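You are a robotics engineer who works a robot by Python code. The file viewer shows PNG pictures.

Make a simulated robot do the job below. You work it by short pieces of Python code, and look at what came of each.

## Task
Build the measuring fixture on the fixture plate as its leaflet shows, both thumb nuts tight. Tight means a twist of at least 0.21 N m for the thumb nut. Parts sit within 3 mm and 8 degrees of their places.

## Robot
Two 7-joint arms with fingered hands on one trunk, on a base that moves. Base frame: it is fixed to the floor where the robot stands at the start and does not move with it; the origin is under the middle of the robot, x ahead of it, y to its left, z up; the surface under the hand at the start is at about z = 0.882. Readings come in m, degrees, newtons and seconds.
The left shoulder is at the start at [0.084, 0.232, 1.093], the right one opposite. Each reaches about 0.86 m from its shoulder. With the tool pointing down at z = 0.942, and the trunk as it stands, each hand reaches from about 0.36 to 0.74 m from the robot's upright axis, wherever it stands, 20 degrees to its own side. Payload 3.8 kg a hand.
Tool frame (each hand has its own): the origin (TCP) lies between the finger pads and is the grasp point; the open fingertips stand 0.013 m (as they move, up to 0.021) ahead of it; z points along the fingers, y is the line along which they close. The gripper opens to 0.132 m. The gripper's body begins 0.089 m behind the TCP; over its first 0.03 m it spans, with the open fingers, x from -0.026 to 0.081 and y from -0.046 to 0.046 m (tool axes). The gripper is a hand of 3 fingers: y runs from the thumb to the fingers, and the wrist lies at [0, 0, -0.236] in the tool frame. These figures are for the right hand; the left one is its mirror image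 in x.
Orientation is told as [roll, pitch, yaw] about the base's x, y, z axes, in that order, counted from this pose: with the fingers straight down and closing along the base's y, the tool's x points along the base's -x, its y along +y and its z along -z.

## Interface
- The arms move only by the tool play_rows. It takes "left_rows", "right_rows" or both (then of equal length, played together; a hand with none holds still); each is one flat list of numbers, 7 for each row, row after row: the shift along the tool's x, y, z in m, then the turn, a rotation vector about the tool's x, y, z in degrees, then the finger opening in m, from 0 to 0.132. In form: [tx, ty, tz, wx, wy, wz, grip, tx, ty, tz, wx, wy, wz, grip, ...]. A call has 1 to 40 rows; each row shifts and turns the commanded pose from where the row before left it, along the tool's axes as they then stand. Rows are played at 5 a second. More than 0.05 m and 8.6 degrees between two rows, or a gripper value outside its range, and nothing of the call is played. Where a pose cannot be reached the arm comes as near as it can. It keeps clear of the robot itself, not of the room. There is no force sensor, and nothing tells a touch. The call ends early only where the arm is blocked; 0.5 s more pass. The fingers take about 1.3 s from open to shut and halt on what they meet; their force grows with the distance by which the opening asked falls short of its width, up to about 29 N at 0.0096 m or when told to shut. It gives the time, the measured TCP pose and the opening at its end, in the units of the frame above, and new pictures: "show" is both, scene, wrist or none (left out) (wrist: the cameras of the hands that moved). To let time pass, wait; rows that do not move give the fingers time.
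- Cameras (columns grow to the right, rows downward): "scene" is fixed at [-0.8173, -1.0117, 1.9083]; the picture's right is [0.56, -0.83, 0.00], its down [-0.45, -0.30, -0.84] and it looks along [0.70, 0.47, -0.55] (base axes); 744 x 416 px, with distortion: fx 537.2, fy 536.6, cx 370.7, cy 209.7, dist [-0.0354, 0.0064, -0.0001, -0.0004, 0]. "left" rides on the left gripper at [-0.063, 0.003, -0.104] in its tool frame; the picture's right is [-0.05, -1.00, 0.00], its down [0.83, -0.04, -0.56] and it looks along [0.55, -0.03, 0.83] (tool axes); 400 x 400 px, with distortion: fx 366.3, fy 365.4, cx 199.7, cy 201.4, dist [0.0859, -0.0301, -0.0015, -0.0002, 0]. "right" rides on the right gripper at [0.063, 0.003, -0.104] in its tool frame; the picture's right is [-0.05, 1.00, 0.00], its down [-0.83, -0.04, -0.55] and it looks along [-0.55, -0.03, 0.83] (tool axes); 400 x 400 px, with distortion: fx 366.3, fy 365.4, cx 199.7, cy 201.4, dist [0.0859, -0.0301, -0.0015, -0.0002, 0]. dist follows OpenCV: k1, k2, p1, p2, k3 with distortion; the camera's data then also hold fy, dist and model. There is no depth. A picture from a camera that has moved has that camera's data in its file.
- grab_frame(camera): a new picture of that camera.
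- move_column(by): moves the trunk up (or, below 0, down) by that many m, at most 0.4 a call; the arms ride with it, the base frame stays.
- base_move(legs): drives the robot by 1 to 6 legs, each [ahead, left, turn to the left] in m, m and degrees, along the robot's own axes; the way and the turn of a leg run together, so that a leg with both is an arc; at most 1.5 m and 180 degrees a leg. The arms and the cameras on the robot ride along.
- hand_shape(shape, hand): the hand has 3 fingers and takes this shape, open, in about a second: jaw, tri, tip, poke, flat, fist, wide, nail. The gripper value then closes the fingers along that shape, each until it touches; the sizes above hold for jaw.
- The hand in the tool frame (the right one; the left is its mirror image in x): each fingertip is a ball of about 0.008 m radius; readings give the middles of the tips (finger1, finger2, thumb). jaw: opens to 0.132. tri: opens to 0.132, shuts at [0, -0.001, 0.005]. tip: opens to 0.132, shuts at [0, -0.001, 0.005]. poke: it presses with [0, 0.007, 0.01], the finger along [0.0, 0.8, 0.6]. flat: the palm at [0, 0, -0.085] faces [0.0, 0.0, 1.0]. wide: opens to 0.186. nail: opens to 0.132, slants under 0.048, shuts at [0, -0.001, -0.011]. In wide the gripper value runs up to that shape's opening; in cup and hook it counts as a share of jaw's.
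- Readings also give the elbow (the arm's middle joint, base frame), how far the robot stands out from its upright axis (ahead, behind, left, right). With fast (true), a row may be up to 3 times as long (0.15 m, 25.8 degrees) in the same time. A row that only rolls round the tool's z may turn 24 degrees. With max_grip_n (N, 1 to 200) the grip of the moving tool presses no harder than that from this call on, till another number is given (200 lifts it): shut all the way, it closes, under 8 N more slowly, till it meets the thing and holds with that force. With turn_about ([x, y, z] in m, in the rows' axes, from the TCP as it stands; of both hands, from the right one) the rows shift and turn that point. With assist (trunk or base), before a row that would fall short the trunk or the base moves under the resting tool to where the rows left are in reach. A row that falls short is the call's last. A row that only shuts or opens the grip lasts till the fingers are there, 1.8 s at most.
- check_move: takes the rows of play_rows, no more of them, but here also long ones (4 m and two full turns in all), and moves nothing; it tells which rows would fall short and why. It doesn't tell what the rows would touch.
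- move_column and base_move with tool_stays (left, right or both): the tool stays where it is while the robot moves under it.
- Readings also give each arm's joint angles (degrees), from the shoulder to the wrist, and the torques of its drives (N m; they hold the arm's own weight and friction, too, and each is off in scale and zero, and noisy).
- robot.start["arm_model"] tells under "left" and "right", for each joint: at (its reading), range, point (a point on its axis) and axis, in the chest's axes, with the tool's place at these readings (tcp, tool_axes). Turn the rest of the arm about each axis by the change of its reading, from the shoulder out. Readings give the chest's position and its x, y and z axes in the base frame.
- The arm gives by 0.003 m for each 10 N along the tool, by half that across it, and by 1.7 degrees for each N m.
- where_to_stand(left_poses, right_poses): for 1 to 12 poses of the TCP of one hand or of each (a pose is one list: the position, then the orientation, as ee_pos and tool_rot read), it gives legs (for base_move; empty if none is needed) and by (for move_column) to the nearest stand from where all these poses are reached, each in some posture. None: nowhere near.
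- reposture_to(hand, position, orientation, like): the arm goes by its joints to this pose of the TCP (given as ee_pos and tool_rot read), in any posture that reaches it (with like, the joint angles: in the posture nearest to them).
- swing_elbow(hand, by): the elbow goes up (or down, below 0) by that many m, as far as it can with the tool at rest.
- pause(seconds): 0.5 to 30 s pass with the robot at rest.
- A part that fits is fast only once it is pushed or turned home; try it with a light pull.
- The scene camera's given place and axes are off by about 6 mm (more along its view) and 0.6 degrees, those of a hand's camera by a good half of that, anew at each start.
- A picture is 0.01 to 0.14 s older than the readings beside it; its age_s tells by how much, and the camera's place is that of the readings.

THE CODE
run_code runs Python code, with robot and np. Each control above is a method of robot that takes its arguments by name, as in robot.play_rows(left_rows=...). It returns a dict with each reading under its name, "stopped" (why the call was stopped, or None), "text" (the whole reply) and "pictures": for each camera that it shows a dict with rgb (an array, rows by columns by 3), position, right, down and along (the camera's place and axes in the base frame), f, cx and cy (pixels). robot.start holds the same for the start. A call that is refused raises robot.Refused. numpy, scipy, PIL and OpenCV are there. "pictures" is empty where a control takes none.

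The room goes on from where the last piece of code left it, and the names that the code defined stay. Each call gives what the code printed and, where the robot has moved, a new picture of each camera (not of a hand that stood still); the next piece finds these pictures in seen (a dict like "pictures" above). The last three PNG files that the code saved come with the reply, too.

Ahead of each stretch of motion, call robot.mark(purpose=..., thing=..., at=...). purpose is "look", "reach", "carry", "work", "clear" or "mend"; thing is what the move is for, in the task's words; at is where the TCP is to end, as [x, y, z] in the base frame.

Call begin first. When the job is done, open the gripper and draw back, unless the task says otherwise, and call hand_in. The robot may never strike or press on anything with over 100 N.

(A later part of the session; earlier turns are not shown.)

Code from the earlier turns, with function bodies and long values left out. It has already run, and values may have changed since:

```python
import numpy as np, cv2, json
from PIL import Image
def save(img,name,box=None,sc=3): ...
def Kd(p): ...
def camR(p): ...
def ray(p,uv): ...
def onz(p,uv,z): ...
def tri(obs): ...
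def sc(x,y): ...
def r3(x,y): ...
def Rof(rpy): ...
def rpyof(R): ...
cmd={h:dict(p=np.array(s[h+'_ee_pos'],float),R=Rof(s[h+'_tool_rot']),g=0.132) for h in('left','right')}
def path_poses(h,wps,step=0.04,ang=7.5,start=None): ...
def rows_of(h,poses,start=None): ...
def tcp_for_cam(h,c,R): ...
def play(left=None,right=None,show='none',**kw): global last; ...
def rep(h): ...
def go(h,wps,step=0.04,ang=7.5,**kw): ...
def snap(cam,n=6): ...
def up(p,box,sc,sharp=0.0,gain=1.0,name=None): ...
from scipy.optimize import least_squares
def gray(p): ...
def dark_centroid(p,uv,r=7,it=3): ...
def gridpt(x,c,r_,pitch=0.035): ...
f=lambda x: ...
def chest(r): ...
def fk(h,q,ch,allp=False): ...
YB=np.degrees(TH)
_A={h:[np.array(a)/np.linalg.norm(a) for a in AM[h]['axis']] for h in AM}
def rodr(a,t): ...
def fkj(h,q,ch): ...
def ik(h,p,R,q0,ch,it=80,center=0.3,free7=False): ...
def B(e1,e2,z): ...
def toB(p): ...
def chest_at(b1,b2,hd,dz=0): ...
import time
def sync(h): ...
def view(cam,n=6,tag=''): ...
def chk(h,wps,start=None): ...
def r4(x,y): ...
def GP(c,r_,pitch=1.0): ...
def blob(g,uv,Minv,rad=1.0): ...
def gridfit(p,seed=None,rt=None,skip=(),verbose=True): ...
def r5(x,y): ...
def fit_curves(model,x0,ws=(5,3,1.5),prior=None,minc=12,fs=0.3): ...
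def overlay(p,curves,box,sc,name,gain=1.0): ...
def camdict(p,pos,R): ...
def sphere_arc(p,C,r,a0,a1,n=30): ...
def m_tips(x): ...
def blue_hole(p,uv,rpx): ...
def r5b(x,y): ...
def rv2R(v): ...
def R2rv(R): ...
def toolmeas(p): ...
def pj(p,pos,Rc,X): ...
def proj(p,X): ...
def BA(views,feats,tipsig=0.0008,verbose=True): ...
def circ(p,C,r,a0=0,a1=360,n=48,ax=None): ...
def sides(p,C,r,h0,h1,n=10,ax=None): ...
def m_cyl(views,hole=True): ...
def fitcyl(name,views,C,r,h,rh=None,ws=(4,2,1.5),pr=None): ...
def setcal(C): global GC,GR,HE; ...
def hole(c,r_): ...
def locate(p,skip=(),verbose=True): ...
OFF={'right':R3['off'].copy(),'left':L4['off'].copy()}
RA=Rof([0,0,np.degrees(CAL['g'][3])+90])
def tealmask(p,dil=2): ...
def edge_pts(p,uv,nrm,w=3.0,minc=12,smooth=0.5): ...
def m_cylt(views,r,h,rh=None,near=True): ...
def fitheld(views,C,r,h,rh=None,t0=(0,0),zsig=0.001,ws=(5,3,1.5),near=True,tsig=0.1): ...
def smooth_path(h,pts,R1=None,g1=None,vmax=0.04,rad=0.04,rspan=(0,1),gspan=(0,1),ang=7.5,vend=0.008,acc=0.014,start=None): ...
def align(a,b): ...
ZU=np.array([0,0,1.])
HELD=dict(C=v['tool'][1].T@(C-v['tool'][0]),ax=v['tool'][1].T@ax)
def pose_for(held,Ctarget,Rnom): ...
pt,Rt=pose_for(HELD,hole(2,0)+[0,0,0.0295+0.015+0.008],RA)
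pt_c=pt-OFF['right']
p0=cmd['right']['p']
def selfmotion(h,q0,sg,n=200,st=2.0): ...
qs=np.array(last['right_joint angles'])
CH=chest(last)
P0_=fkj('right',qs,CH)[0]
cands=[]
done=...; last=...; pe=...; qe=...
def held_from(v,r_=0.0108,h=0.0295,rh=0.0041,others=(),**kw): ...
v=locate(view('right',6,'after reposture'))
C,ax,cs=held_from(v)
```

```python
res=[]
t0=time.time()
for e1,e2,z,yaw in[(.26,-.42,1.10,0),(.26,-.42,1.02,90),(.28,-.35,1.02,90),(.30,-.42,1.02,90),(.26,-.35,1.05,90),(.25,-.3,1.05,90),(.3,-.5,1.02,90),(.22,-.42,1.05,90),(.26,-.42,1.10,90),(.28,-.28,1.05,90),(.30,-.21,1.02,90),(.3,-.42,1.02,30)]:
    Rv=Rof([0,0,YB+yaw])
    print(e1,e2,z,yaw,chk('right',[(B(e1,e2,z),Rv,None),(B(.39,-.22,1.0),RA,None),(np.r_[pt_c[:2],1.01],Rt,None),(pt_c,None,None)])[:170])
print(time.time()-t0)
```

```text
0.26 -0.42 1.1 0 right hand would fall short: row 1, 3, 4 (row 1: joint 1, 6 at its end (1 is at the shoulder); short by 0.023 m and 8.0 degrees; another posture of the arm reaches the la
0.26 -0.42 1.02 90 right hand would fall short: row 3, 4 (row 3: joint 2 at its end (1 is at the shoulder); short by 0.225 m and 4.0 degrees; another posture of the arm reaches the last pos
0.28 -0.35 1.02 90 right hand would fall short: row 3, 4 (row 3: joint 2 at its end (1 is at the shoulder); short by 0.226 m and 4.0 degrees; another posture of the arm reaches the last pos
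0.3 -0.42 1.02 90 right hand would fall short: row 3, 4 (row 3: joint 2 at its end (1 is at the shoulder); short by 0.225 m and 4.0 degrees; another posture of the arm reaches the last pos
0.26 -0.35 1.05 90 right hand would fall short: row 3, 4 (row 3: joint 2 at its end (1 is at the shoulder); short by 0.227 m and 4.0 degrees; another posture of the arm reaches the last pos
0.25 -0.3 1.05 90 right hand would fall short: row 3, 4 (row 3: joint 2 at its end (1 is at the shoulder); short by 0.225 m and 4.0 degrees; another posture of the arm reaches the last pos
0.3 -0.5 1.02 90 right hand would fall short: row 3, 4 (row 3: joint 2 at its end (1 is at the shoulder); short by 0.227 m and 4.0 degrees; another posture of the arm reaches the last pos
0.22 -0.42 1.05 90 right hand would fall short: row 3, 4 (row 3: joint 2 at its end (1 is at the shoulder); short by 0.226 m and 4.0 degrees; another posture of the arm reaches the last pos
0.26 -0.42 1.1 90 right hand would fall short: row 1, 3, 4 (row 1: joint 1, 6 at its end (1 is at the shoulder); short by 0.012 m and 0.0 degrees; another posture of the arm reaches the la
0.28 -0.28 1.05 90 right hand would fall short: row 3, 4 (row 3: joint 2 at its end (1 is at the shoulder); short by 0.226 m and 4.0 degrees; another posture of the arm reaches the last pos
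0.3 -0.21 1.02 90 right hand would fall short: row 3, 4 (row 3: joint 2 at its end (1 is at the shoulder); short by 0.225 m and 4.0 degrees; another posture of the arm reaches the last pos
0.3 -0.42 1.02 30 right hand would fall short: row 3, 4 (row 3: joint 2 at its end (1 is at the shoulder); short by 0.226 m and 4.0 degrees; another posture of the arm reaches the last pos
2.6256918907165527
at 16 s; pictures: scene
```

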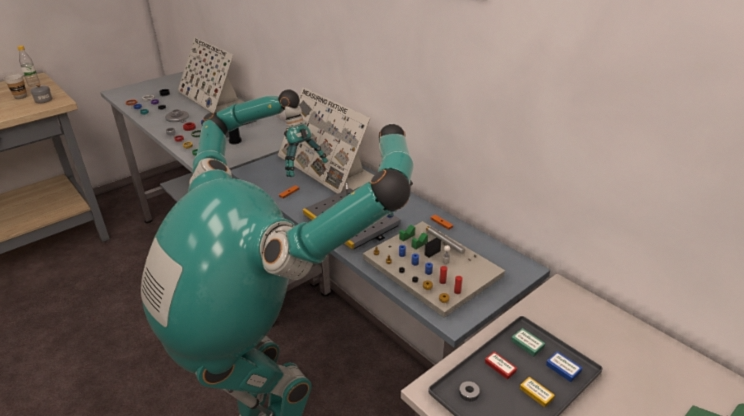

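```python
cands=[]
for e1,e2,z in[(.40,-.21,1.04),(.40,-.21,1.09),(.38,-.28,1.04),(.38,-.28,1.09),(.34,-.33,1.04),(.45,-.1,1.10)]:
    pe=B(e1,e2,z); qe0,e,mg,el=ik('right',pe,Rt,[120,55,-75,110,-70,85,70],CH)
    for sg in(1,-1):
      for qe,mg,el in selfmotion('right',qe0,sg,41)[5::7]:
        if mg<4: continue
        dev=0;zmin=9;tilt=0
        for t in np.linspace(0,1,21):
            P,R,_,pp=fkj('right',qs+(qe-qs)*t,CH); d=pe-P0_; u=np.clip((P-P0_)@d/(d@d),0,1)
            dev=max(dev,np.linalg.norm(P-P0_-u*d)); zmin=min(zmin,P[2]); tilt=max(tilt,np.degrees(np.arccos(np.clip(-R[2,2],-1,1))))
        print(len(cands),e1,e2,z,np.round(qe),round(mg),round(dev,3),round(zmin,3),round(tilt)); cands.append((pe,qe,zmin,dev))
```

```text
0 0.4 -0.21 1.04 [150.  78. -99. 107. -55.  95.  57.] 20 0.166 1.015 23
1 0.4 -0.21 1.04 [ 157.   77. -109.  107.  -52.   91.   55.] 13 0.164 1.011 25
2 0.4 -0.21 1.04 [ 165.   75. -119.  107.  -49.   87.   51.] 5 0.162 1.007 27
3 0.4 -0.21 1.04 [136.  78. -81. 107. -59. 101.  62.] 14 0.168 1.018 20
4 0.4 -0.21 1.04 [128.  76. -70. 107. -61. 105.  64.] 10 0.169 1.02 19
5 0.4 -0.21 1.04 [121.  74. -60. 106. -63. 110.  67.] 5 0.171 1.02 18
6 0.4 -0.21 1.09 [ 156.   76. -100.  101.  -51.  100.   55.] 14 0.167 1.02 25
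7 0.4 -0.21 1.09 [ 163.   75. -110.  100.  -48.   97.   52.] 7 0.165 1.02 27
8 0.4 -0.21 1.09 [143.  76. -82. 101. -55. 107.  60.] 8 0.17 1.02 22
9 0.4 -0.21 1.09 [135.  75. -71. 100. -58. 111.  63.] 4 0.171 1.02 21
10 0.38 -0.28 1.04 [149.  90. -98. 111. -58. 100.  51.] 15 0.11 1.02 16
11 0.38 -0.28 1.04 [ 157.   89. -109.  111.  -56.   97.   49.] 13 0.111 1.017 18
12 0.38 -0.28 1.04 [ 166.   87. -119.  111.  -55.   94.   47.] 4 0.111 1.012 20
13 0.38 -0.28 1.04 [135.  89. -80. 111. -60. 104.  54.] 11 0.109 1.02 13
14 0.38 -0.28 1.04 [126.  89. -69. 111. -61. 107.  56.] 8 0.108 1.02 12
15 0.38 -0.28 1.04 [118.  87. -59. 110. -62. 111.  58.] 4 0.107 1.02 11
16 0.38 -0.28 1.09 [ 156.   87. -100.  105.  -54.  105.   50.] 10 0.113 1.02 18
17 0.38 -0.28 1.09 [ 164.   86. -111.  104.  -52.  102.   48.] 6 0.113 1.02 20
18 0.38 -0.28 1.09 [142.  87. -82. 105. -56. 110.  54.] 5 0.11 1.02 16
19 0.34 -0.33 1.04 [144. 101. -90. 117. -59. 105.  49.] 10 0.074 1.02 9
20 0.34 -0.33 1.04 [ 154.  101. -101.  117.  -58.  104.   48.] 11 0.078 1.02 10
21 0.34 -0.33 1.04 [ 163.  100. -111.  117.  -58.  103.   47.] 7 0.081 1.02 11
22 0.34 -0.33 1.04 [129. 101. -72. 117. -59. 108.  50.] 7 0.067 1.02 7
23 0.34 -0.33 1.04 [120. 100. -62. 117. -59. 109.  51.] 6 0.063 1.02 7
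24 0.45 -0.1 1.1 [ 156.   54. -102.   82.  -47.   97.   55.] 14 0.179 1.02 38
25 0.45 -0.1 1.1 [ 162.   53. -112.   81.  -42.   93.   51.] 8 0.173 1.02 41
26 0.45 -0.1 1.1 [145.  55. -85.  82. -56. 105.  61.] 10 0.188 1.02 34
27 0.45 -0.1 1.1 [139.  54. -75.  82. -61. 109.  65.] 6 0.193 1.02 33
at 16 s; pictures: none, as the robot has not moved
```

```python
done=False
for i in(26,24,4,3,0,6,8,14,13,10,18,23,22,19):
    pe,qe,zmin,dev=cands[i]
    try:
        last=robot.reposture_to(hand='right',position=list(map(float,pe)),orientation=list(map(float,rpyof(Rt))),like=list(map(float,qe))); done=True; print('ok',i); break
    except robot.Refused as ex: print(i,ex)
if done:
    print(last['text'])
    cmd['right']['p']=pe.copy(); cmd['right']['R']=Rt.copy(); rep('right')
```

```text
26 it found no way there; nothing moved
24 it found no way there; nothing moved
4 it found no way there; nothing moved
3 it found no way there; nothing moved
0 it found no way there; nothing moved
6 it found no way there; nothing moved
8 it found no way there; nothing moved
14 it found no way there; nothing moved
13 it found no way there; nothing moved
10 it found no way there; nothing moved
18 it found no way there; nothing moved
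23 it found no way there; nothing moved
22 it found no way there; nothing moved
19 it found no way there; nothing moved
at 16 s; pictures: scene
```

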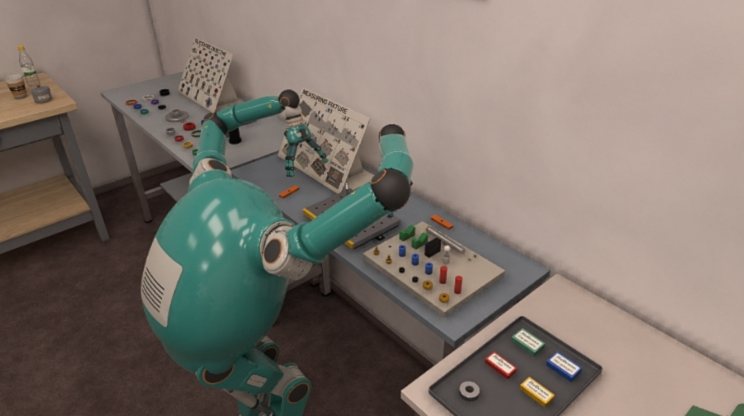

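```python
def solve_fixed(q1,q2,z,R):
    def res(x):
        q=np.r_[q1,q2,x]; P,RR,_,_=fkj('right',q,CH)
        return np.r_[(P[2]-z)*100,R2rv(R@RR.T)*30,(toB(P)[0]-0.36)*30]
    o=least_squares(res,[50-q1,110,-60,95,50]); return np.r_[q1,q2,o.x]
for q1,q2 in[(20,107),(40,100),(60,100),(60,107),(60,125),(30,125),(80,100)]:
    q=solve_fixed(q1,q2,1.02,RA); P,RR,_,pp=fkj('right',q,CH); print(np.round(q),np.round(toB(P),3),np.round(toB(pp[3]),3))
a2=_A['right']; 
for q2 in(100,104,107,110):
    q=qs.copy(); q[1]=q2; J=fkj('right',q,CH)[2]; print(q2,np.degrees(np.arccos(abs(J[3:,0]@J[3:,2]))))
```

```text
[ 20. 107.  31. 103. -69. 108.  27.] [ 0.36  -0.446  1.02 ] [ 0.099 -0.55   1.155]
[ 40. 100.  17. 103. -74. 115.  29.] [ 0.36  -0.454  1.02 ] [ 0.114 -0.556  1.121]
[ 60. 100.  -2. 110. -70. 113.  39.] [ 0.36  -0.404  1.02 ] [ 0.133 -0.55   1.129]
[ 60. 107.  -8. 109. -67. 107.  34.] [ 0.36  -0.411  1.02 ] [ 0.112 -0.547  1.159]
[ 60. 125. -30.  95. -59.  93.   5.] [ 0.356 -0.525  1.02 ] [ 0.058 -0.525  1.228]
[ 30. 125.  11. 111. -55.  89.  32.] [ 0.36  -0.372  1.02 ] [ 0.095 -0.509  1.242]
[ 80. 100. -22. 115. -67. 110.  45.] [ 0.36  -0.367  1.02 ] [ 0.147 -0.543  1.142]
100 7.231116582997721
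104 3.2781723043050355
107 0.7669822267935673
110 2.903291692033767
at 16 s; pictures: none, as the robot has not moved
```

```python
done=False
for q1,q2 in[(80,100),(60,105),(30,125)]:
    qe=solve_fixed(q1,q2,1.02,RA); pe=fkj('right',qe,CH)[0]
    zmin=min(fkj('right',qs+(qe-qs)*t,CH)[0][2] for t in np.linspace(0,1,15)); print(zmin)
    try:
        last=robot.reposture_to(hand='right',position=list(map(float,pe)),orientation=list(map(float,rpyof(RA))),like=list(map(float,qe))); done=True; print('ok',q1,q2); break
    except robot.Refused as ex: print(q1,q2,ex)
if done:
    print(last['text'])
    cmd['right']['p']=pe.copy(); cmd['right']['R']=RA.copy(); rep('right')
```

```text
1.0199999997983598
80 100 it found no way there; nothing moved
1.019999999986444
60 105 it found no way there; nothing moved
1.0200000000089766
ok 30 125
time_s: 18.6
left_ee_pos: [0.4426, 0.1025, 0.993]
left_tool_rot: [0.0, 20.1, 74.4]
left_opening: 0.1317
left_shape: jaw
left_fingertips: [[-0.0129, 0.0734, 0.0046], [0.0121, 0.0742, 0.0043], [-0.0001, -0.0748, 0.0034]]
left_joint angles: [87.8, 86.7, -33.1, 114.6, -63.7, 92.8, 56.0]
left_joint torques: [7.85, 8.3, 5.57, -0.35, -0.06, -0.06, -0.1]
left_elbow: [0.3409, 0.4305, 1.1086]
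right_ee_pos: [0.2459, -0.4544, 1.0191]
right_tool_rot: [0.0, -0.3, 74.1]
right_opening: 0.0112
right_shape: jaw
right_fingertips: [[0.0116, 0.0111, 0.0047], [-0.0117, 0.0162, 0.0065], [0.0, -0.0129, 0.0045]]
right_joint angles: [30.2, 124.8, 10.9, 111.0, -54.6, 89.2, 32.2]
right_joint torques: [5.54, 10.56, 5.49, -3.56, 0.09, 0.13, -0.02]
right_elbow: [-0.0466, -0.5167, 1.2414]
trunk travel left (down, up): [-0.374, 0.107]
robot x, y, heading: [-0.0375, 0.0023, -15.6]
stands out: [0.523, 0.28, 0.586, 0.583]
chest position: [0.002, -0.0073, 1.0718]
chest axes: [[0.8588, -0.2399, -0.4527], [0.269, 0.9631, 0.0], [0.436, -0.1218, 0.8917]]
right t 18.6 pos [0.2459, -0.4544, 1.0191] rot [0.0, -0.3, 74.1] err mm [-0.3  0.9 -0.9] deg [ 0.3 -0.1 -0.2] open 0.0112 
   q [30.2, 124.8, 10.9, 111.0, -54.6, 89.2, 32.2] tq [5.54, 10.56, 5.49, -3.56, 0.09, 0.13, -0.02]
at 19 s; pictures: scene, right
```

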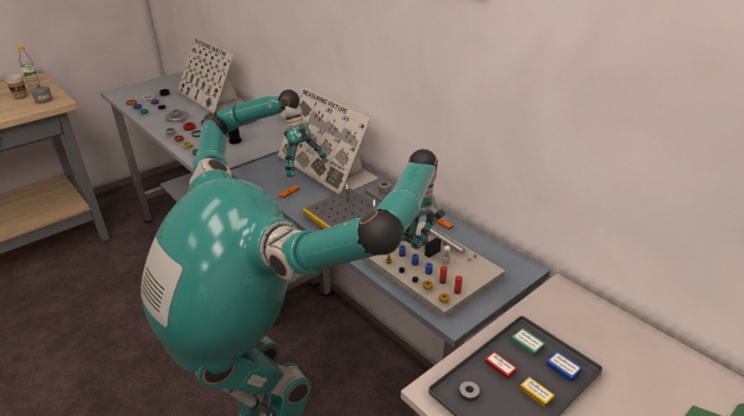

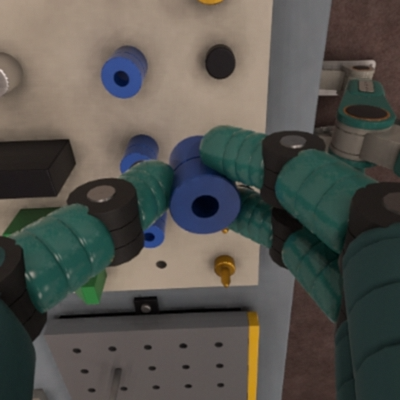

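```python
def jpath(qa,qb):
    tl=0;zm=9
    for t in np.linspace(0,1,21):
        P,R,_,pp=fkj('right',qa+(qb-qa)*t,CH); zm=min(zm,P[2]); tl=max(tl,np.degrees(np.arccos(np.clip(-R[2,2],-1,1))))
    return round(tl,1),round(zm,3)
for q1,q2 in[(80,100),(60,105),(30,125)]: print(q1,q2,jpath(qs,solve_fixed(q1,q2,1.02,RA)))
qs2=np.array(last['right_joint angles']); CH=chest(last)
for z in(1.02,0.99):
  for e1 in(0.33,0.36,0.40):
    print(z,e1,chk('right',[(B(e1,-.25,z),RA,None),(np.r_[pt_c[:2],1.01],Rt,None),(pt_c,None,None)])[:170])
for q1,q2 in[(60,105),(80,100),(100,95),(120,90),(130,85)]:
    q=solve_fixed(q1,q2,1.02,RA); print(np.round(q),toB(fkj('right',q,CH)[0]),jpath(qs2,q))
```

```text
80 100 (np.float64(7.1), np.float64(1.02))
60 105 (np.float64(7.0), np.float64(1.02))
30 125 (np.float64(3.8), np.float64(1.02))
1.02 0.33 right hand would fall short: row 2, 3 (row 2: joint 2 at its end (1 is at the shoulder); short by 0.226 m and 4.0 degrees; another posture of the arm reaches the last pos
1.02 0.36 right hand would fall short: row 2, 3 (row 2: joint 2 at its end (1 is at the shoulder); short by 0.227 m and 4.0 degrees; another posture of the arm reaches the last pos
1.02 0.4 right hand would fall short: row 2, 3 (row 2: joint 2 at its end (1 is at the shoulder); short by 0.231 m and 4.0 degrees; another posture of the arm reaches the last pos
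0.99 0.33 right hand would fall short: row 2, 3 (row 2: joint 2 at its end (1 is at the shoulder); short by 0.225 m and 4.0 degrees; another posture of the arm reaches the last pos
0.99 0.36 right hand would fall short: row 2, 3 (row 2: joint 2 at its end (1 is at the shoulder); short by 0.225 m and 4.0 degrees; another posture of the arm reaches the last pos
0.99 0.4 right hand would fall short: row 2, 3 (row 2: joint 2 at its end (1 is at the shoulder); short by 0.23 m and 4.0 degrees; another posture of the arm reaches the last pose
[ 60. 105.  -6. 110. -68. 109.  36.] [ 0.36   -0.4079  1.02  ] (np.float64(0.4), np.float64(1.018))
[ 80. 100. -22. 115. -67. 110.  45.] [ 0.36   -0.3666  1.02  ] (np.float64(2.2), np.float64(1.017))
[100.  95. -41. 119. -65. 108.  56.] [ 0.36   -0.3132  1.02  ] (np.float64(5.3), np.float64(1.009))
[120.  90. -62. 121. -63. 103.  64.] [ 0.36   -0.2597  1.02  ] (np.float64(9.4), np.float64(1.001))
[130.  85. -72. 122. -62.  99.  69.] [ 0.36   -0.2216  1.02  ] (np.float64(12.6), np.float64(0.997))
at 19 s; pictures: scene
```

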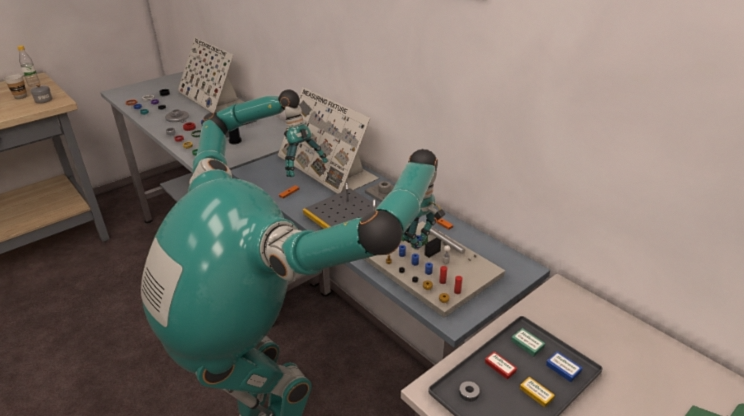

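```python
done=False
for q1,q2 in[(90,97),(80,100),(60,103)]:
    qe=solve_fixed(q1,q2,1.02,RA); pe=fkj('right',qe,CH)[0]; print(np.round(qe),jpath(qs2,qe))
    try:
        last=robot.reposture_to(hand='right',position=list(map(float,pe)),orientation=list(map(float,rpyof(RA))),like=list(map(float,qe))); done=True; print('ok',q1,q2); break
    except robot.Refused as ex: print(q1,q2,ex)
if done:
    cmd['right']['p']=pe.copy(); cmd['right']['R']=RA.copy(); rep('right')
    v=locate(view('right',6,'crossed')); C,ax,cs=held_from(v,0.011)
    print(chk('right',[(np.r_[pt_c[:2],1.02],Rt,None),(pt_c,None,None)]))
```

```text
[ 90.  97. -31. 117. -66. 110.  51.] (np.float64(3.7), np.float64(1.013))
90 97 it found no way there; nothing moved
[ 80. 100. -22. 115. -67. 110.  45.] (np.float64(2.2), np.float64(1.017))
ok 80 100
right t 20.8 pos [0.2464, -0.4502, 1.0188] rot [0.2, -0.2, 74.0] err mm [-1.2  0.  -1.2] deg [ 0.2  0.1 -0.3] open 0.0112 
   q [77.8, 99.7, -20.7, 114.8, -67.4, 110.1, 45.6] tq [6.97, 9.09, 5.84, -2.2, 0.11, 0.08, -0.02]
crossed holes 14 rms 0.043 tool [ 0.3585 -0.367   1.0192] true-read [-0.6 -0.3  0. ] true-cmd [-1.46 -0.33 -0.79] [ 0.22  0.2  -0.18] sd [0.27 0.24 0.31]
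top [ 0.3546 -0.3648  1.0244] bottom [ 0.3566 -0.3644  0.995 ] lean deg (e1,e2) [-4.  -0.8] fit 0.19 89
in tool [-2.2  4.  -5.2] [0.6 4.2]
every row is in reach
at 21 s; pictures: scene, right
```

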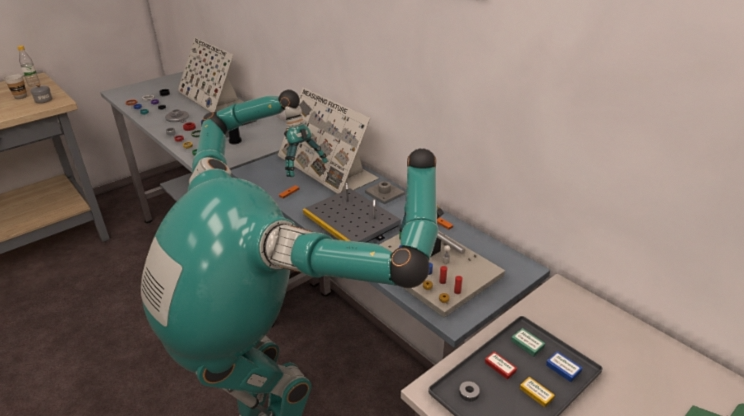

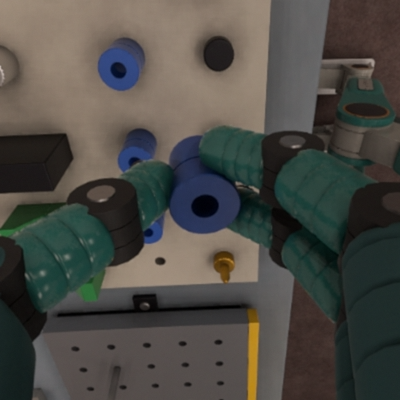

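```python
HELD['C']=np.array([-0.0016,0.0042,-0.0067])
OFF['right']=np.array([-0.001,0,0.])
pt,Rt=pose_for(HELD,hole(2,0)+[0,0,0.0295+0.015+0.008],RA); pt_c=pt-OFF['right']
ps=smooth_path('right',[np.r_[pt_c[:2],1.02],pt_c],Rt,rad=0.05)
t=robot.check_move(right_rows=rows_of('right',ps))['text']; print(len(ps),t)
if t.startswith('every'):
    robot.mark(purpose='carry',thing='first blue standoff',at=list(map(float,hole(2,0)+[0,0,0.023])))
    r=play(right=ps)
    v=locate(view('right',6,'hover 20')); vl=locate(view('left',6,'L hover 20')); print(v['tips'])
    C,ax,cs=held_from(v,0.0109); print('hole',toB(hole(2,0)))
    C,ax,cs=held_from(v,0.0109,others=[vl])
    overlay(v['cal'],[c[1] for c in cs if c[0] is v['cal']],(100,60,320,280),5,'a.png',1.4)
    u=proj(vl['cal'],C).astype(int)
    overlay(vl['cal'],[c[1] for c in cs if c[0] is vl['cal']],(u[0]-60,u[1]-100,u[0]+60,u[1]+30),9,'b.png',1.2)
```

```text
16 every row is in reach
right fingertips at the last pose, as now bent (base frame): [[0.478, -0.106, 0.931], [0.48, -0.082, 0.93], [0.504, -0.101, 0.929]]
right t 24.4 pos [0.4928, -0.097, 0.9344] rot [4.0, 0.5, 74.4] err mm [0.5 0.9 0.7] deg [ 0.1 -0.2  0.1] open 0.0099 
   q [125.8, 28.6, -75.6, 66.2, -77.3, 96.9, 66.0] tq [17.45, 4.9, 5.56, -0.77, 0.15, 0.03, 0.02]
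hover 20 holes 4 rms 0.026 tool [0.5002 0.0391 0.9329] true-read [-0.7 -0.1 -1.3] true-cmd [-0.2   0.46 -0.85] [ 0.12 -0.07 -0.06] sd [0.06 0.06 0.12]
L hover 20 holes 26 rms 0.042 tool [0.3982 0.2184 0.9917] true-read [-0.9 -0.7  0.6] true-cmd [-1.78 -1.55  1.67] [-0.07  0.02  0.08] sd [0.09 0.08 0.11]
[[ 0.0115  0.0104  0.0057]
 [-0.0118  0.0155  0.0046]
 [ 0.     -0.0129  0.0045]]
top [0.4972 0.0403 0.9391] bottom [0.4967 0.0416 0.9097] lean deg (e1,e2) [ 1.  -2.4] fit 0.2 85
in tool [-1.1  3.4 -6.1] [2.9 3.1]
hole [0.4958 0.0401 0.8882]
top [0.4972 0.0402 0.9393] bottom [0.4967 0.0414 0.9099] lean deg (e1,e2) [ 1.  -2.3] fit 0.15 180
in tool [-1.   3.4 -6.3] [2.8 3. ]
at 24 s; pictures: scene, right, a.png, b.png
```

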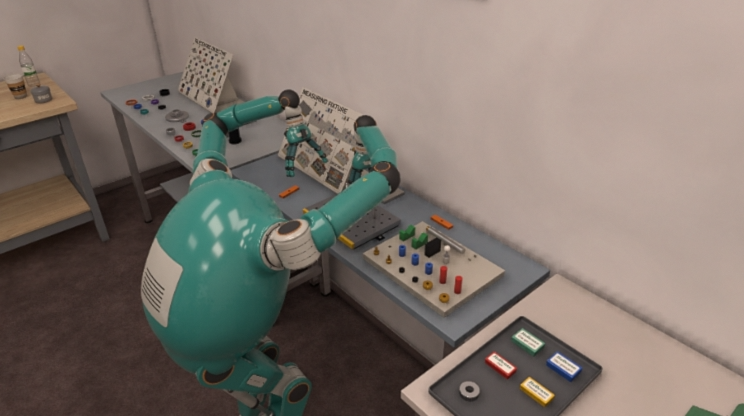

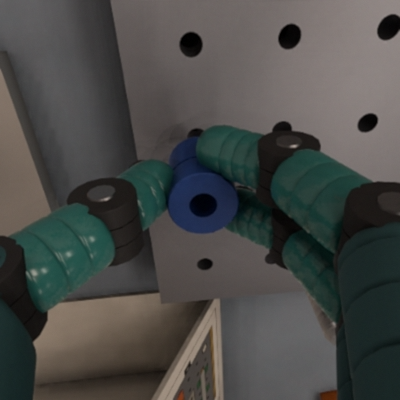

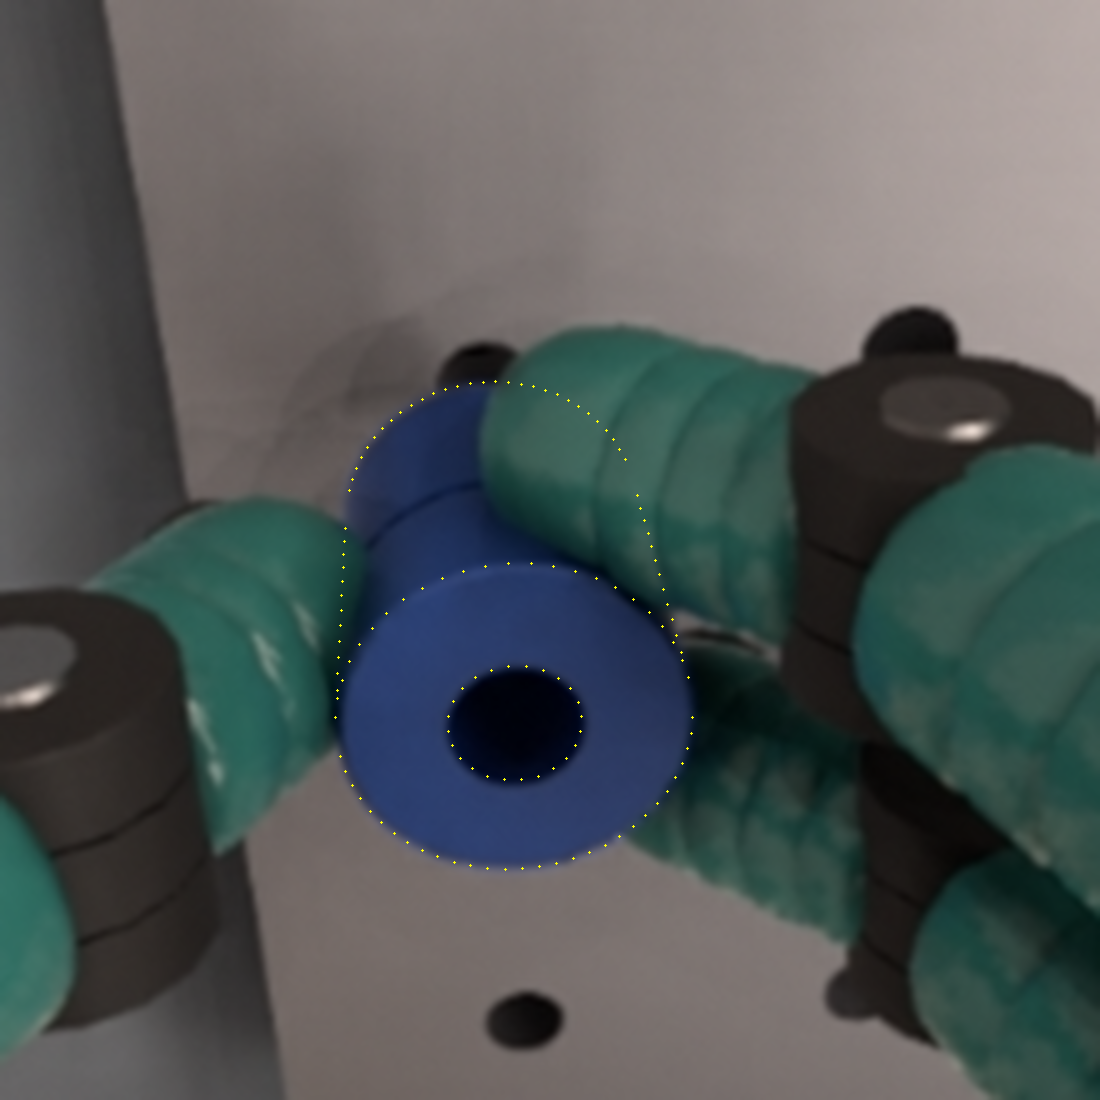

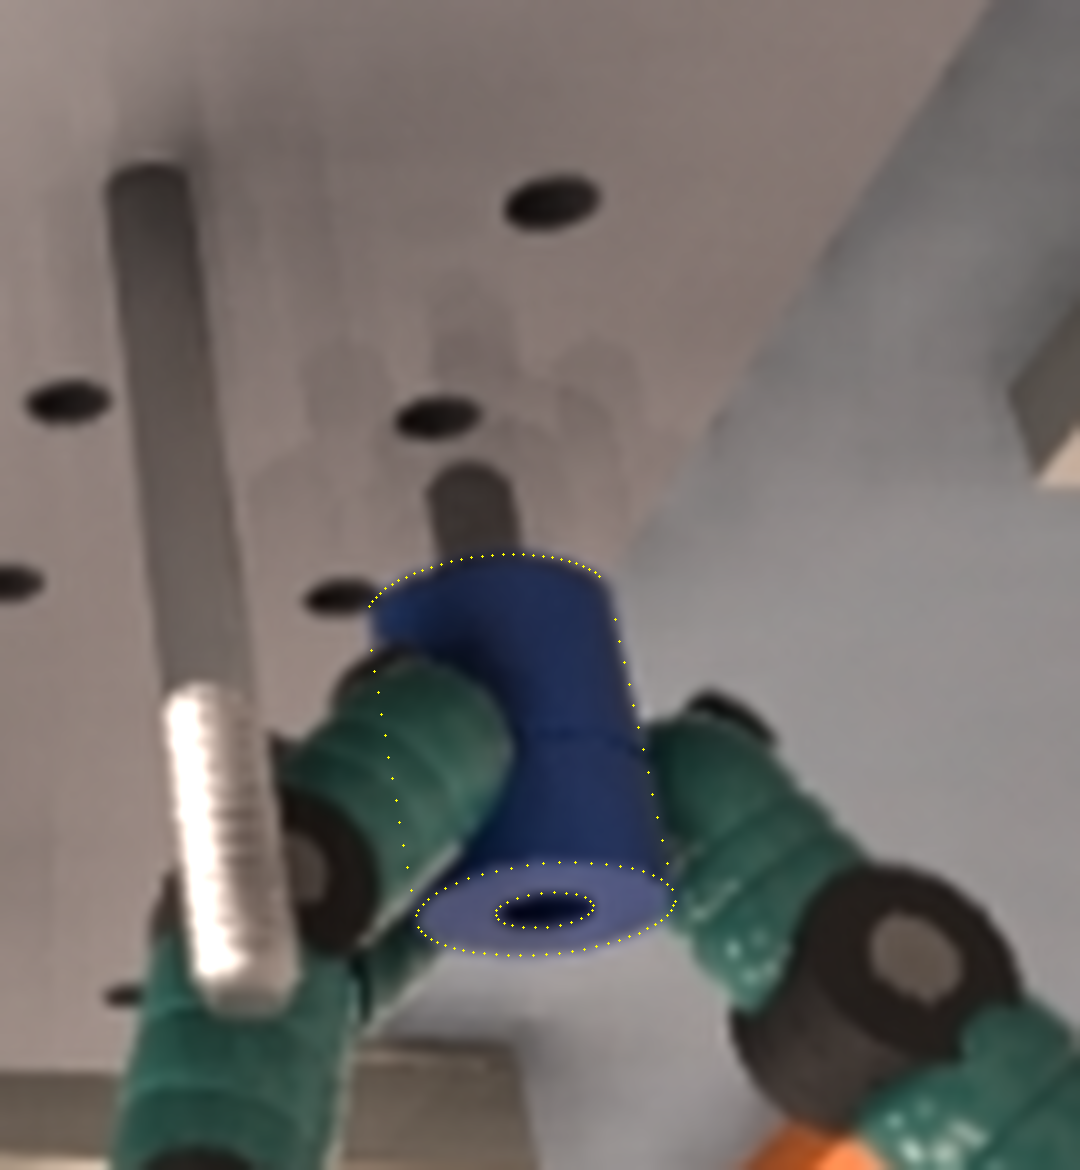

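```python
def correct(h,v,C,ax,Ctarget,extraR=None):
    """new commanded pose that takes the held part (C,ax as measured) upright to Ctarget"""
    dR=align(ax,ZU)
    if extraR is not None: dR=extraR@dR
    tp,tR=v['tool']; newtp=np.array(Ctarget)-dR@(C-tp)
    return v['cmd']['p']+(newtp-tp),dR@v['cmd']['R']
H=hole(2,0)
p1,R1_=correct('right',v,C,ax,H+[0,0,0.0295+0.015])
r=go('right',[(p1,R1_,0,2)])
v=locate(view('right',6,'mouth 20')); vl=locate(view('left',6,'L mouth 20')); print(v['tips'])
C,ax,cs=held_from(v,0.0109,others=[vl]); print('peg tip err mm',toB(C-ax*0.043-H)*1000)
u=proj(vl['cal'],C).astype(int)
overlay(vl['cal'],[c[1] for c in cs if c[0] is vl['cal']],(u[0]-60,u[1]-100,u[0]+60,u[1]+30),7,'b.png',1.2)
```

```text
right t 25.2 pos [0.4905, -0.0977, 0.928] rot [3.1, 2.9, 74.2] err mm [-0.4  0.2  0.9] deg [ 0.  -0.  -0.1] open 0.0099 
   q [126.2, 27.8, -76.9, 67.0, -78.5, 97.3, 67.3] tq [16.89, 5.62, 5.95, -0.79, 0.06, 0.03, 0.01]
mouth 20 holes 4 rms 0.02 tool [0.4981 0.0384 0.9274] true-read [-0.1  0.3 -1. ] true-cmd [-0.95  0.08  0.24] [ 0.07 -0.13 -0.04] sd [0.06 0.05 0.12]
L mouth 20 holes 26 rms 0.04 tool [0.3983 0.2186 0.9915] true-read [-0.8 -0.6  0.5] true-cmd [-1.7  -1.42  1.47] [-0.08  0.04  0.08] sd [0.09 0.08 0.11]
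[[ 0.0115  0.0104  0.0057]
 [-0.0118  0.0155  0.0046]
 [ 0.     -0.0129  0.0045]]
top [0.495  0.0397 0.9338] bottom [0.4951 0.0399 0.9043] lean deg (e1,e2) [-0.2 -0.3] fit 0.19 175
in tool [-1.   3.4 -6.3] [3.2 3.2]
peg tip err mm [-0.6119 -0.1245  2.6107]
at 25 s; pictures: scene, right, b.png
```

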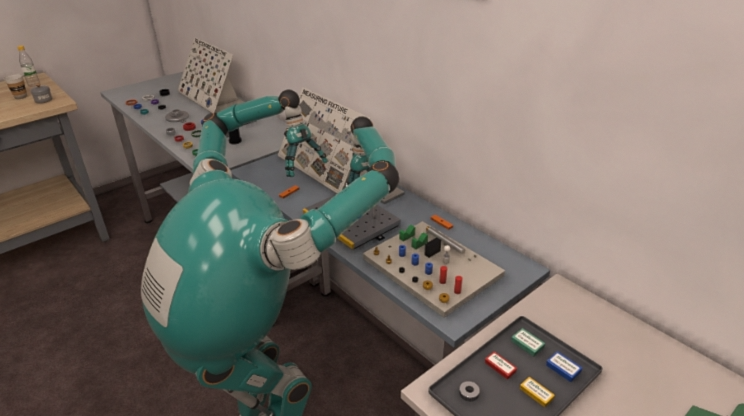

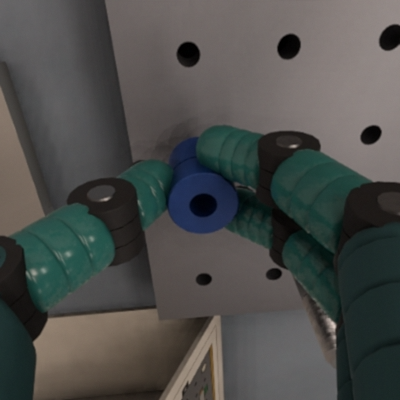

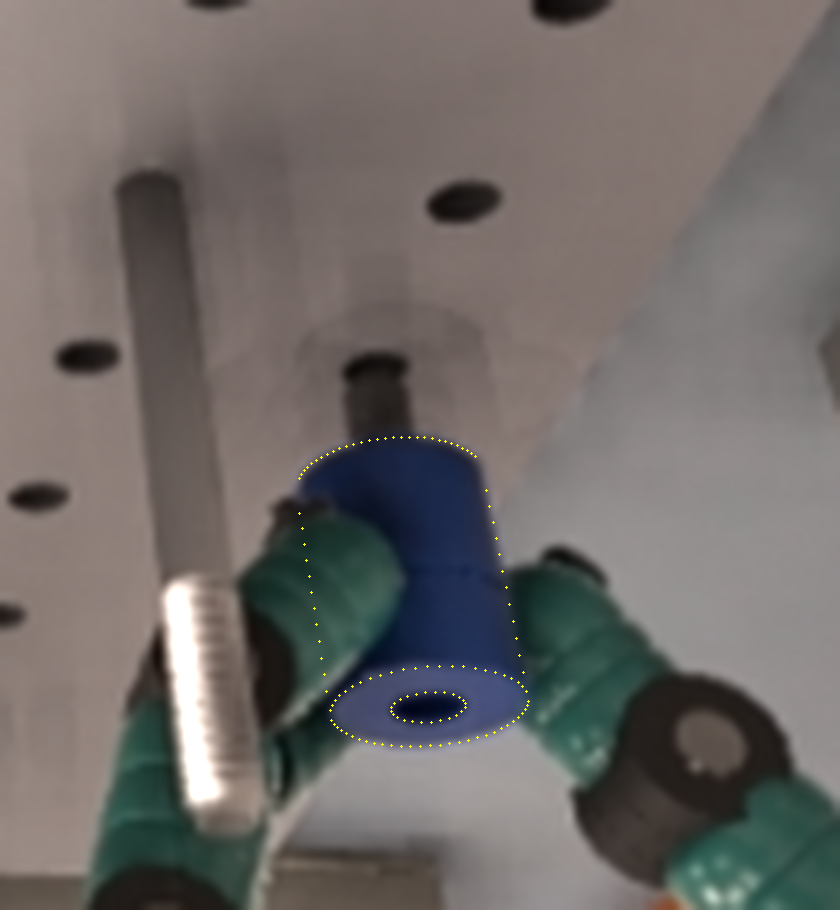

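```python
robot.mark(purpose='work',thing='press the first blue standoff home',at=list(map(float,H+[0,0,0.023])))
p1,R1_=correct('right',v,C,ZU,H+[0,0,0.0295+0.011]); p2=p1-[0,0,0.012]
r=go('right',[(p1,None,0,1),(p2,None,0,3)])
def look2(tag,r_=0.0109,h=0.0295,rh=0.0041,useleft=True,H=None,show=True,**kw):
    global v,vl,C,ax
    v=locate(view('right',5,tag)); vl=locate(view('left',5,'L '+tag),verbose=False); print('tips',v['tips'].tolist())
    C,ax,cs=held_from(v,r_,h,rh,others=[vl] if useleft else [],**kw)
    if H is not None: print('seat err mm',np.round(toB(C-ax*h-H)*1000,2))
    if show:
        u=np.clip(proj(vl['cal'],C-ax*h/2).astype(int),65,335)
        a=overlay(vl['cal'],[c[1] for c in cs if c[0] is vl['cal']],(u[0]-60,u[1]-60,u[0]+60,u[1]+60),6,None,1.2)[::-1,::-1]
        b=overlay(v['cal'],[c[1] for c in cs if c[0] is v['cal']],(110,85,290,265),4,None,1.4)
        Image.fromarray(np.concatenate([a,b],1)).save('a.png')
look2('seat 20',H=H)
```

```text
right t 26.5 pos [0.4914, -0.0979, 0.9123] rot [3.1, 2.9, 74.1] err mm [-0.3 -0.2  2.3] deg [ 0.  -0.  -0.2] open 0.0099 
   q [124.8, 27.6, -77.5, 67.4, -79.4, 95.9, 67.5] tq [15.73, 4.48, 4.94, -0.94, 0.2, 0.09, 0.0]
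seat 20 holes 4 rms 0.033 tool [0.4989 0.0387 0.9116] true-read [-0.4  0.7 -0.5] true-cmd [-0.93 -0.01  1.53] [ 0.17 -0.11 -0.04] sd [0.05 0.03 0.11]
tips [[0.012, 0.0098, 0.0038], [-0.0118, 0.0155, 0.0046], [0.0, -0.0129, 0.0045]]
top [0.4959 0.04   0.9181] bottom [0.4959 0.0402 0.8886] lean deg (e1,e2) [-0.  -0.4] fit 0.19 171
in tool [-1.   3.4 -6.4] [3.1 3. ]
seat err mm [0.13 0.12 0.43]
at 26 s; pictures: scene, right, a.png
```

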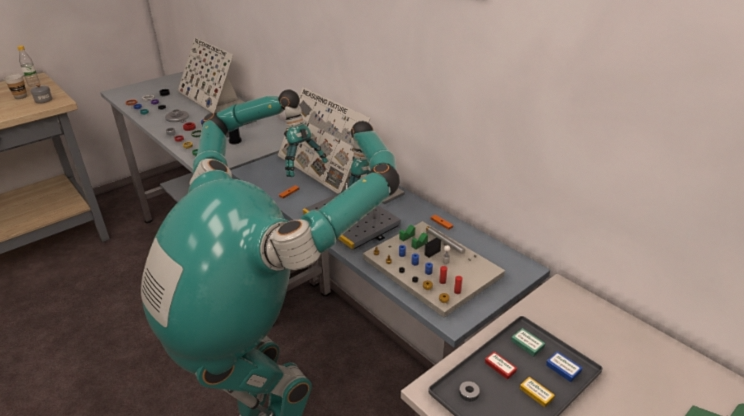

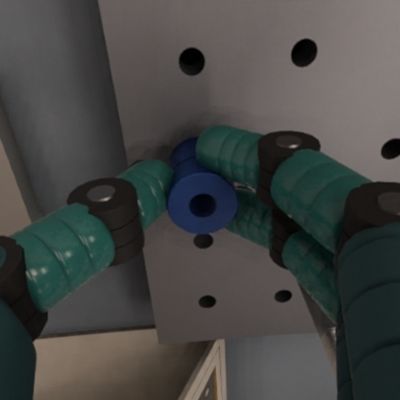

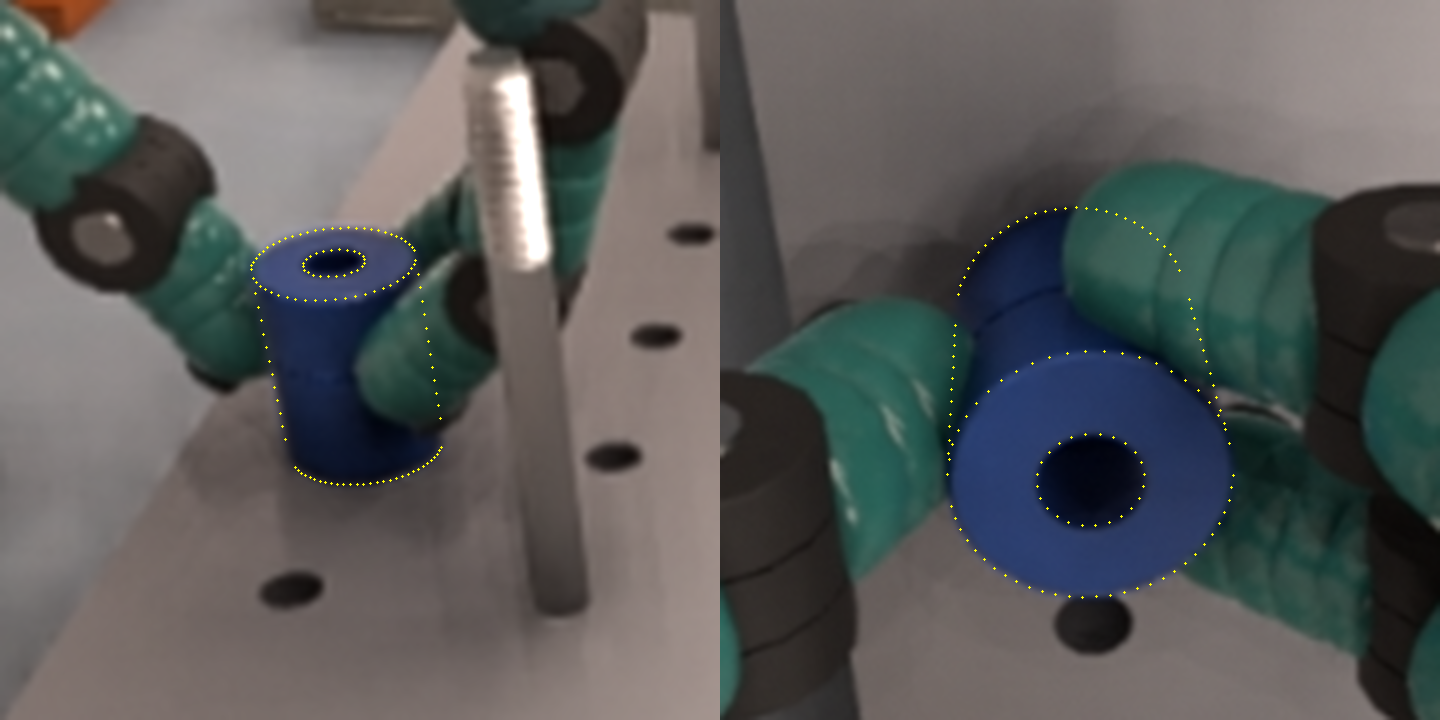

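```python
pseat=cmd['right']['p']+[0,0,0.0013]
r=go('right',[(pseat-[0,0,0.005],None,0,2)])
look2('press 20',H=H,show=False)
robot.mark(purpose='work',thing='light pull on the first blue standoff',at=list(map(float,H+[0,0,0.025])))
r=go('right',[(pseat+[0,0,0.002],None,0,2)])
look2('pull 20',H=H)
```

```text
right t 27.1 pos [0.4914, -0.098, 0.9118] rot [2.9, 2.7, 74.2] err mm [-0.3 -0.3  5.5] deg [ 0.2 -0.3 -0.1] open 0.0108 
   q [124.7, 27.6, -77.5, 67.5, -79.4, 95.8, 67.5] tq [12.24, 3.22, 3.12, -0.09, 0.09, -0.32, 0.0]
press 20 holes 4 rms 0.031 tool [0.4988 0.0386 0.9111] true-read [-0.5  0.4 -0.9] true-cmd [-0.99 -0.11  4.74] [ 0.23 -0.19 -0.07] sd [0.04 0.03 0.11]
tips [[0.012, 0.0098, 0.0038], [-0.0118, 0.0159, 0.0034], [-0.0001, -0.0122, 0.0045]]
top [0.4959 0.04   0.9181] bottom [0.4959 0.0403 0.8886] lean deg (e1,e2) [ 0.  -0.4] fit 0.19 174
in tool [-1.1  3.3 -6.9] [3.1 2.9]
seat err mm [0.11 0.16 0.39]
right t 28.0 pos [0.491, -0.0984, 0.9136] rot [3.0, 2.9, 74.1] err mm [-0.7 -0.7  0.3] deg [-0.  -0.1 -0.2] open 0.0108 
   q [125.0, 27.6, -77.4, 67.4, -79.3, 96.1, 67.5] tq [17.46, 5.48, 5.69, -0.98, 0.05, 0.09, 0.02]
pull 20 holes 4 rms 0.034 tool [0.4987 0.0385 0.9129] true-read [-0.6  0.8 -0.6] true-cmd [-1.07 -0.15 -0.39] [ 0.15 -0.05 -0.04] sd [0.05 0.03 0.11]
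tips [[0.012, 0.0098, 0.0038], [-0.0122, 0.0162, 0.0049], [-0.0005, -0.013, 0.0038]]
top [0.4957 0.04   0.9195] bottom [0.4958 0.0403 0.89  ] lean deg (e1,e2) [-0.1 -0.6] fit 0.17 168
in tool [-1.1  3.4 -6.4] [3.4 3.2]
seat err mm [0.01 0.2  1.81]
at 28 s; pictures: scene, a.png
```

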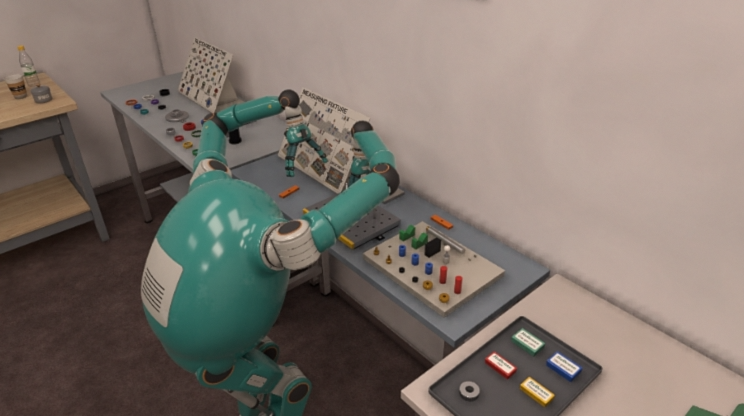

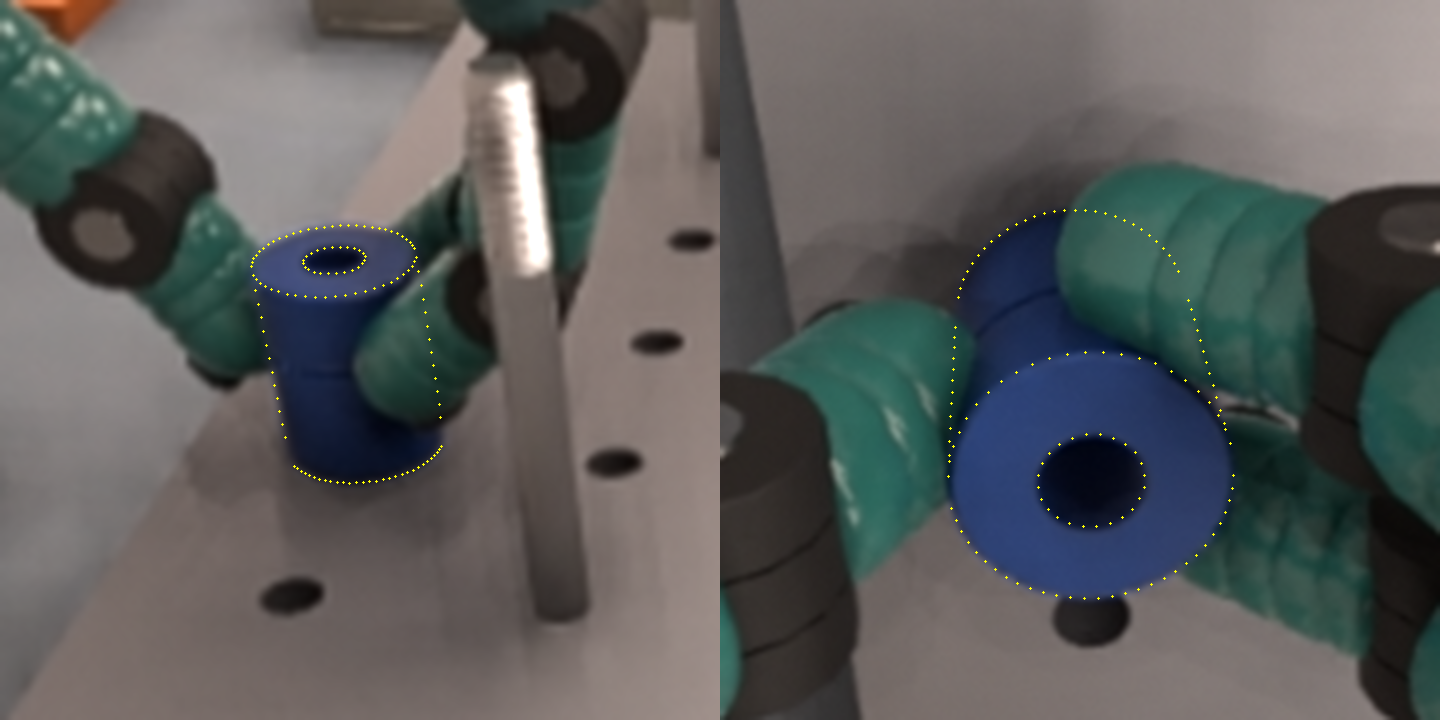

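```python
robot.mark(purpose='work',thing='press the first blue standoff home and try it',at=list(map(float,H+[0,0,0.023])))
r=go('right',[(pseat-[0,0,0.010],None,0,3),(None,None,0,1)])
look2('press2 20',H=H,show=False)
slip=-0.0064-HELD['C'][2]; print('slip',slip)
r=go('right',[(pseat+[0,0,0.002-max(0,slip-0.001)],None,0,2)])
look2('pull2 20',H=H)
```

```text
right t 29.1 pos [0.4921, -0.0989, 0.9106] rot [2.7, 2.6, 74.1] err mm [ 0.4 -1.2  9.3] deg [ 0.2 -0.5 -0.2] open 0.0118 
   q [124.6, 27.6, -77.4, 67.5, -79.6, 95.6, 67.5] tq [9.1, 0.88, 1.3, -0.3, 0.18, -0.52, -0.03]
press2 20 holes 4 rms 0.03 tool [0.499  0.0386 0.9104] true-read [-1.7  0.6 -0.2] true-cmd [-0.78 -0.13  9.07] [ 0.39 -0.3  -0.14] sd [0.04 0.03 0.11]
tips [[0.012, 0.0098, 0.0038], [-0.0121, 0.0155, 0.0045], [0.0003, -0.012, 0.0035]]
top [0.4959 0.0401 0.918 ] bottom [0.4959 0.0403 0.8885] lean deg (e1,e2) [-0.  -0.4] fit 0.19 176
in tool [-1.1  3.5 -7.5] [3.  2.8]
seat err mm [0.12 0.19 0.36]
slip 0.0011293599382706278
right t 30.0 pos [0.4927, -0.0992, 0.9128] rot [3.0, 2.7, 74.1] err mm [ 1.  -1.5 -0.4] deg [ 0.2 -0.2 -0.2] open 0.01 
   q [125.0, 27.7, -77.3, 67.2, -79.3, 96.0, 67.3] tq [16.08, 4.6, 5.81, 0.16, 0.63, 0.33, 0.08]
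pull2 20 holes 4 rms 0.014 tool [0.5003 0.0383 0.9135] true-read [-0.4  0.4  0.2] true-cmd [ 0.52 -0.37  0.26] [ 0.26 -0.12 -0.1 ] sd [0.05 0.03 0.11]
tips [[0.0122, 0.0007, -0.0012], [-0.0123, 0.0203, 0.0072], [0.0003, -0.0087, 0.0024]]
top [0.4965 0.0416 0.9192] bottom [0.4918 0.0433 0.8901] lean deg (e1,e2) [ 9.1 -3.2] fit 0.4 70
in tool [-3.   4.2 -5.7] [ 5.8 -6.1]
seat err mm [-3.95  3.17  1.97]
at 30 s; pictures: scene, a.png
```

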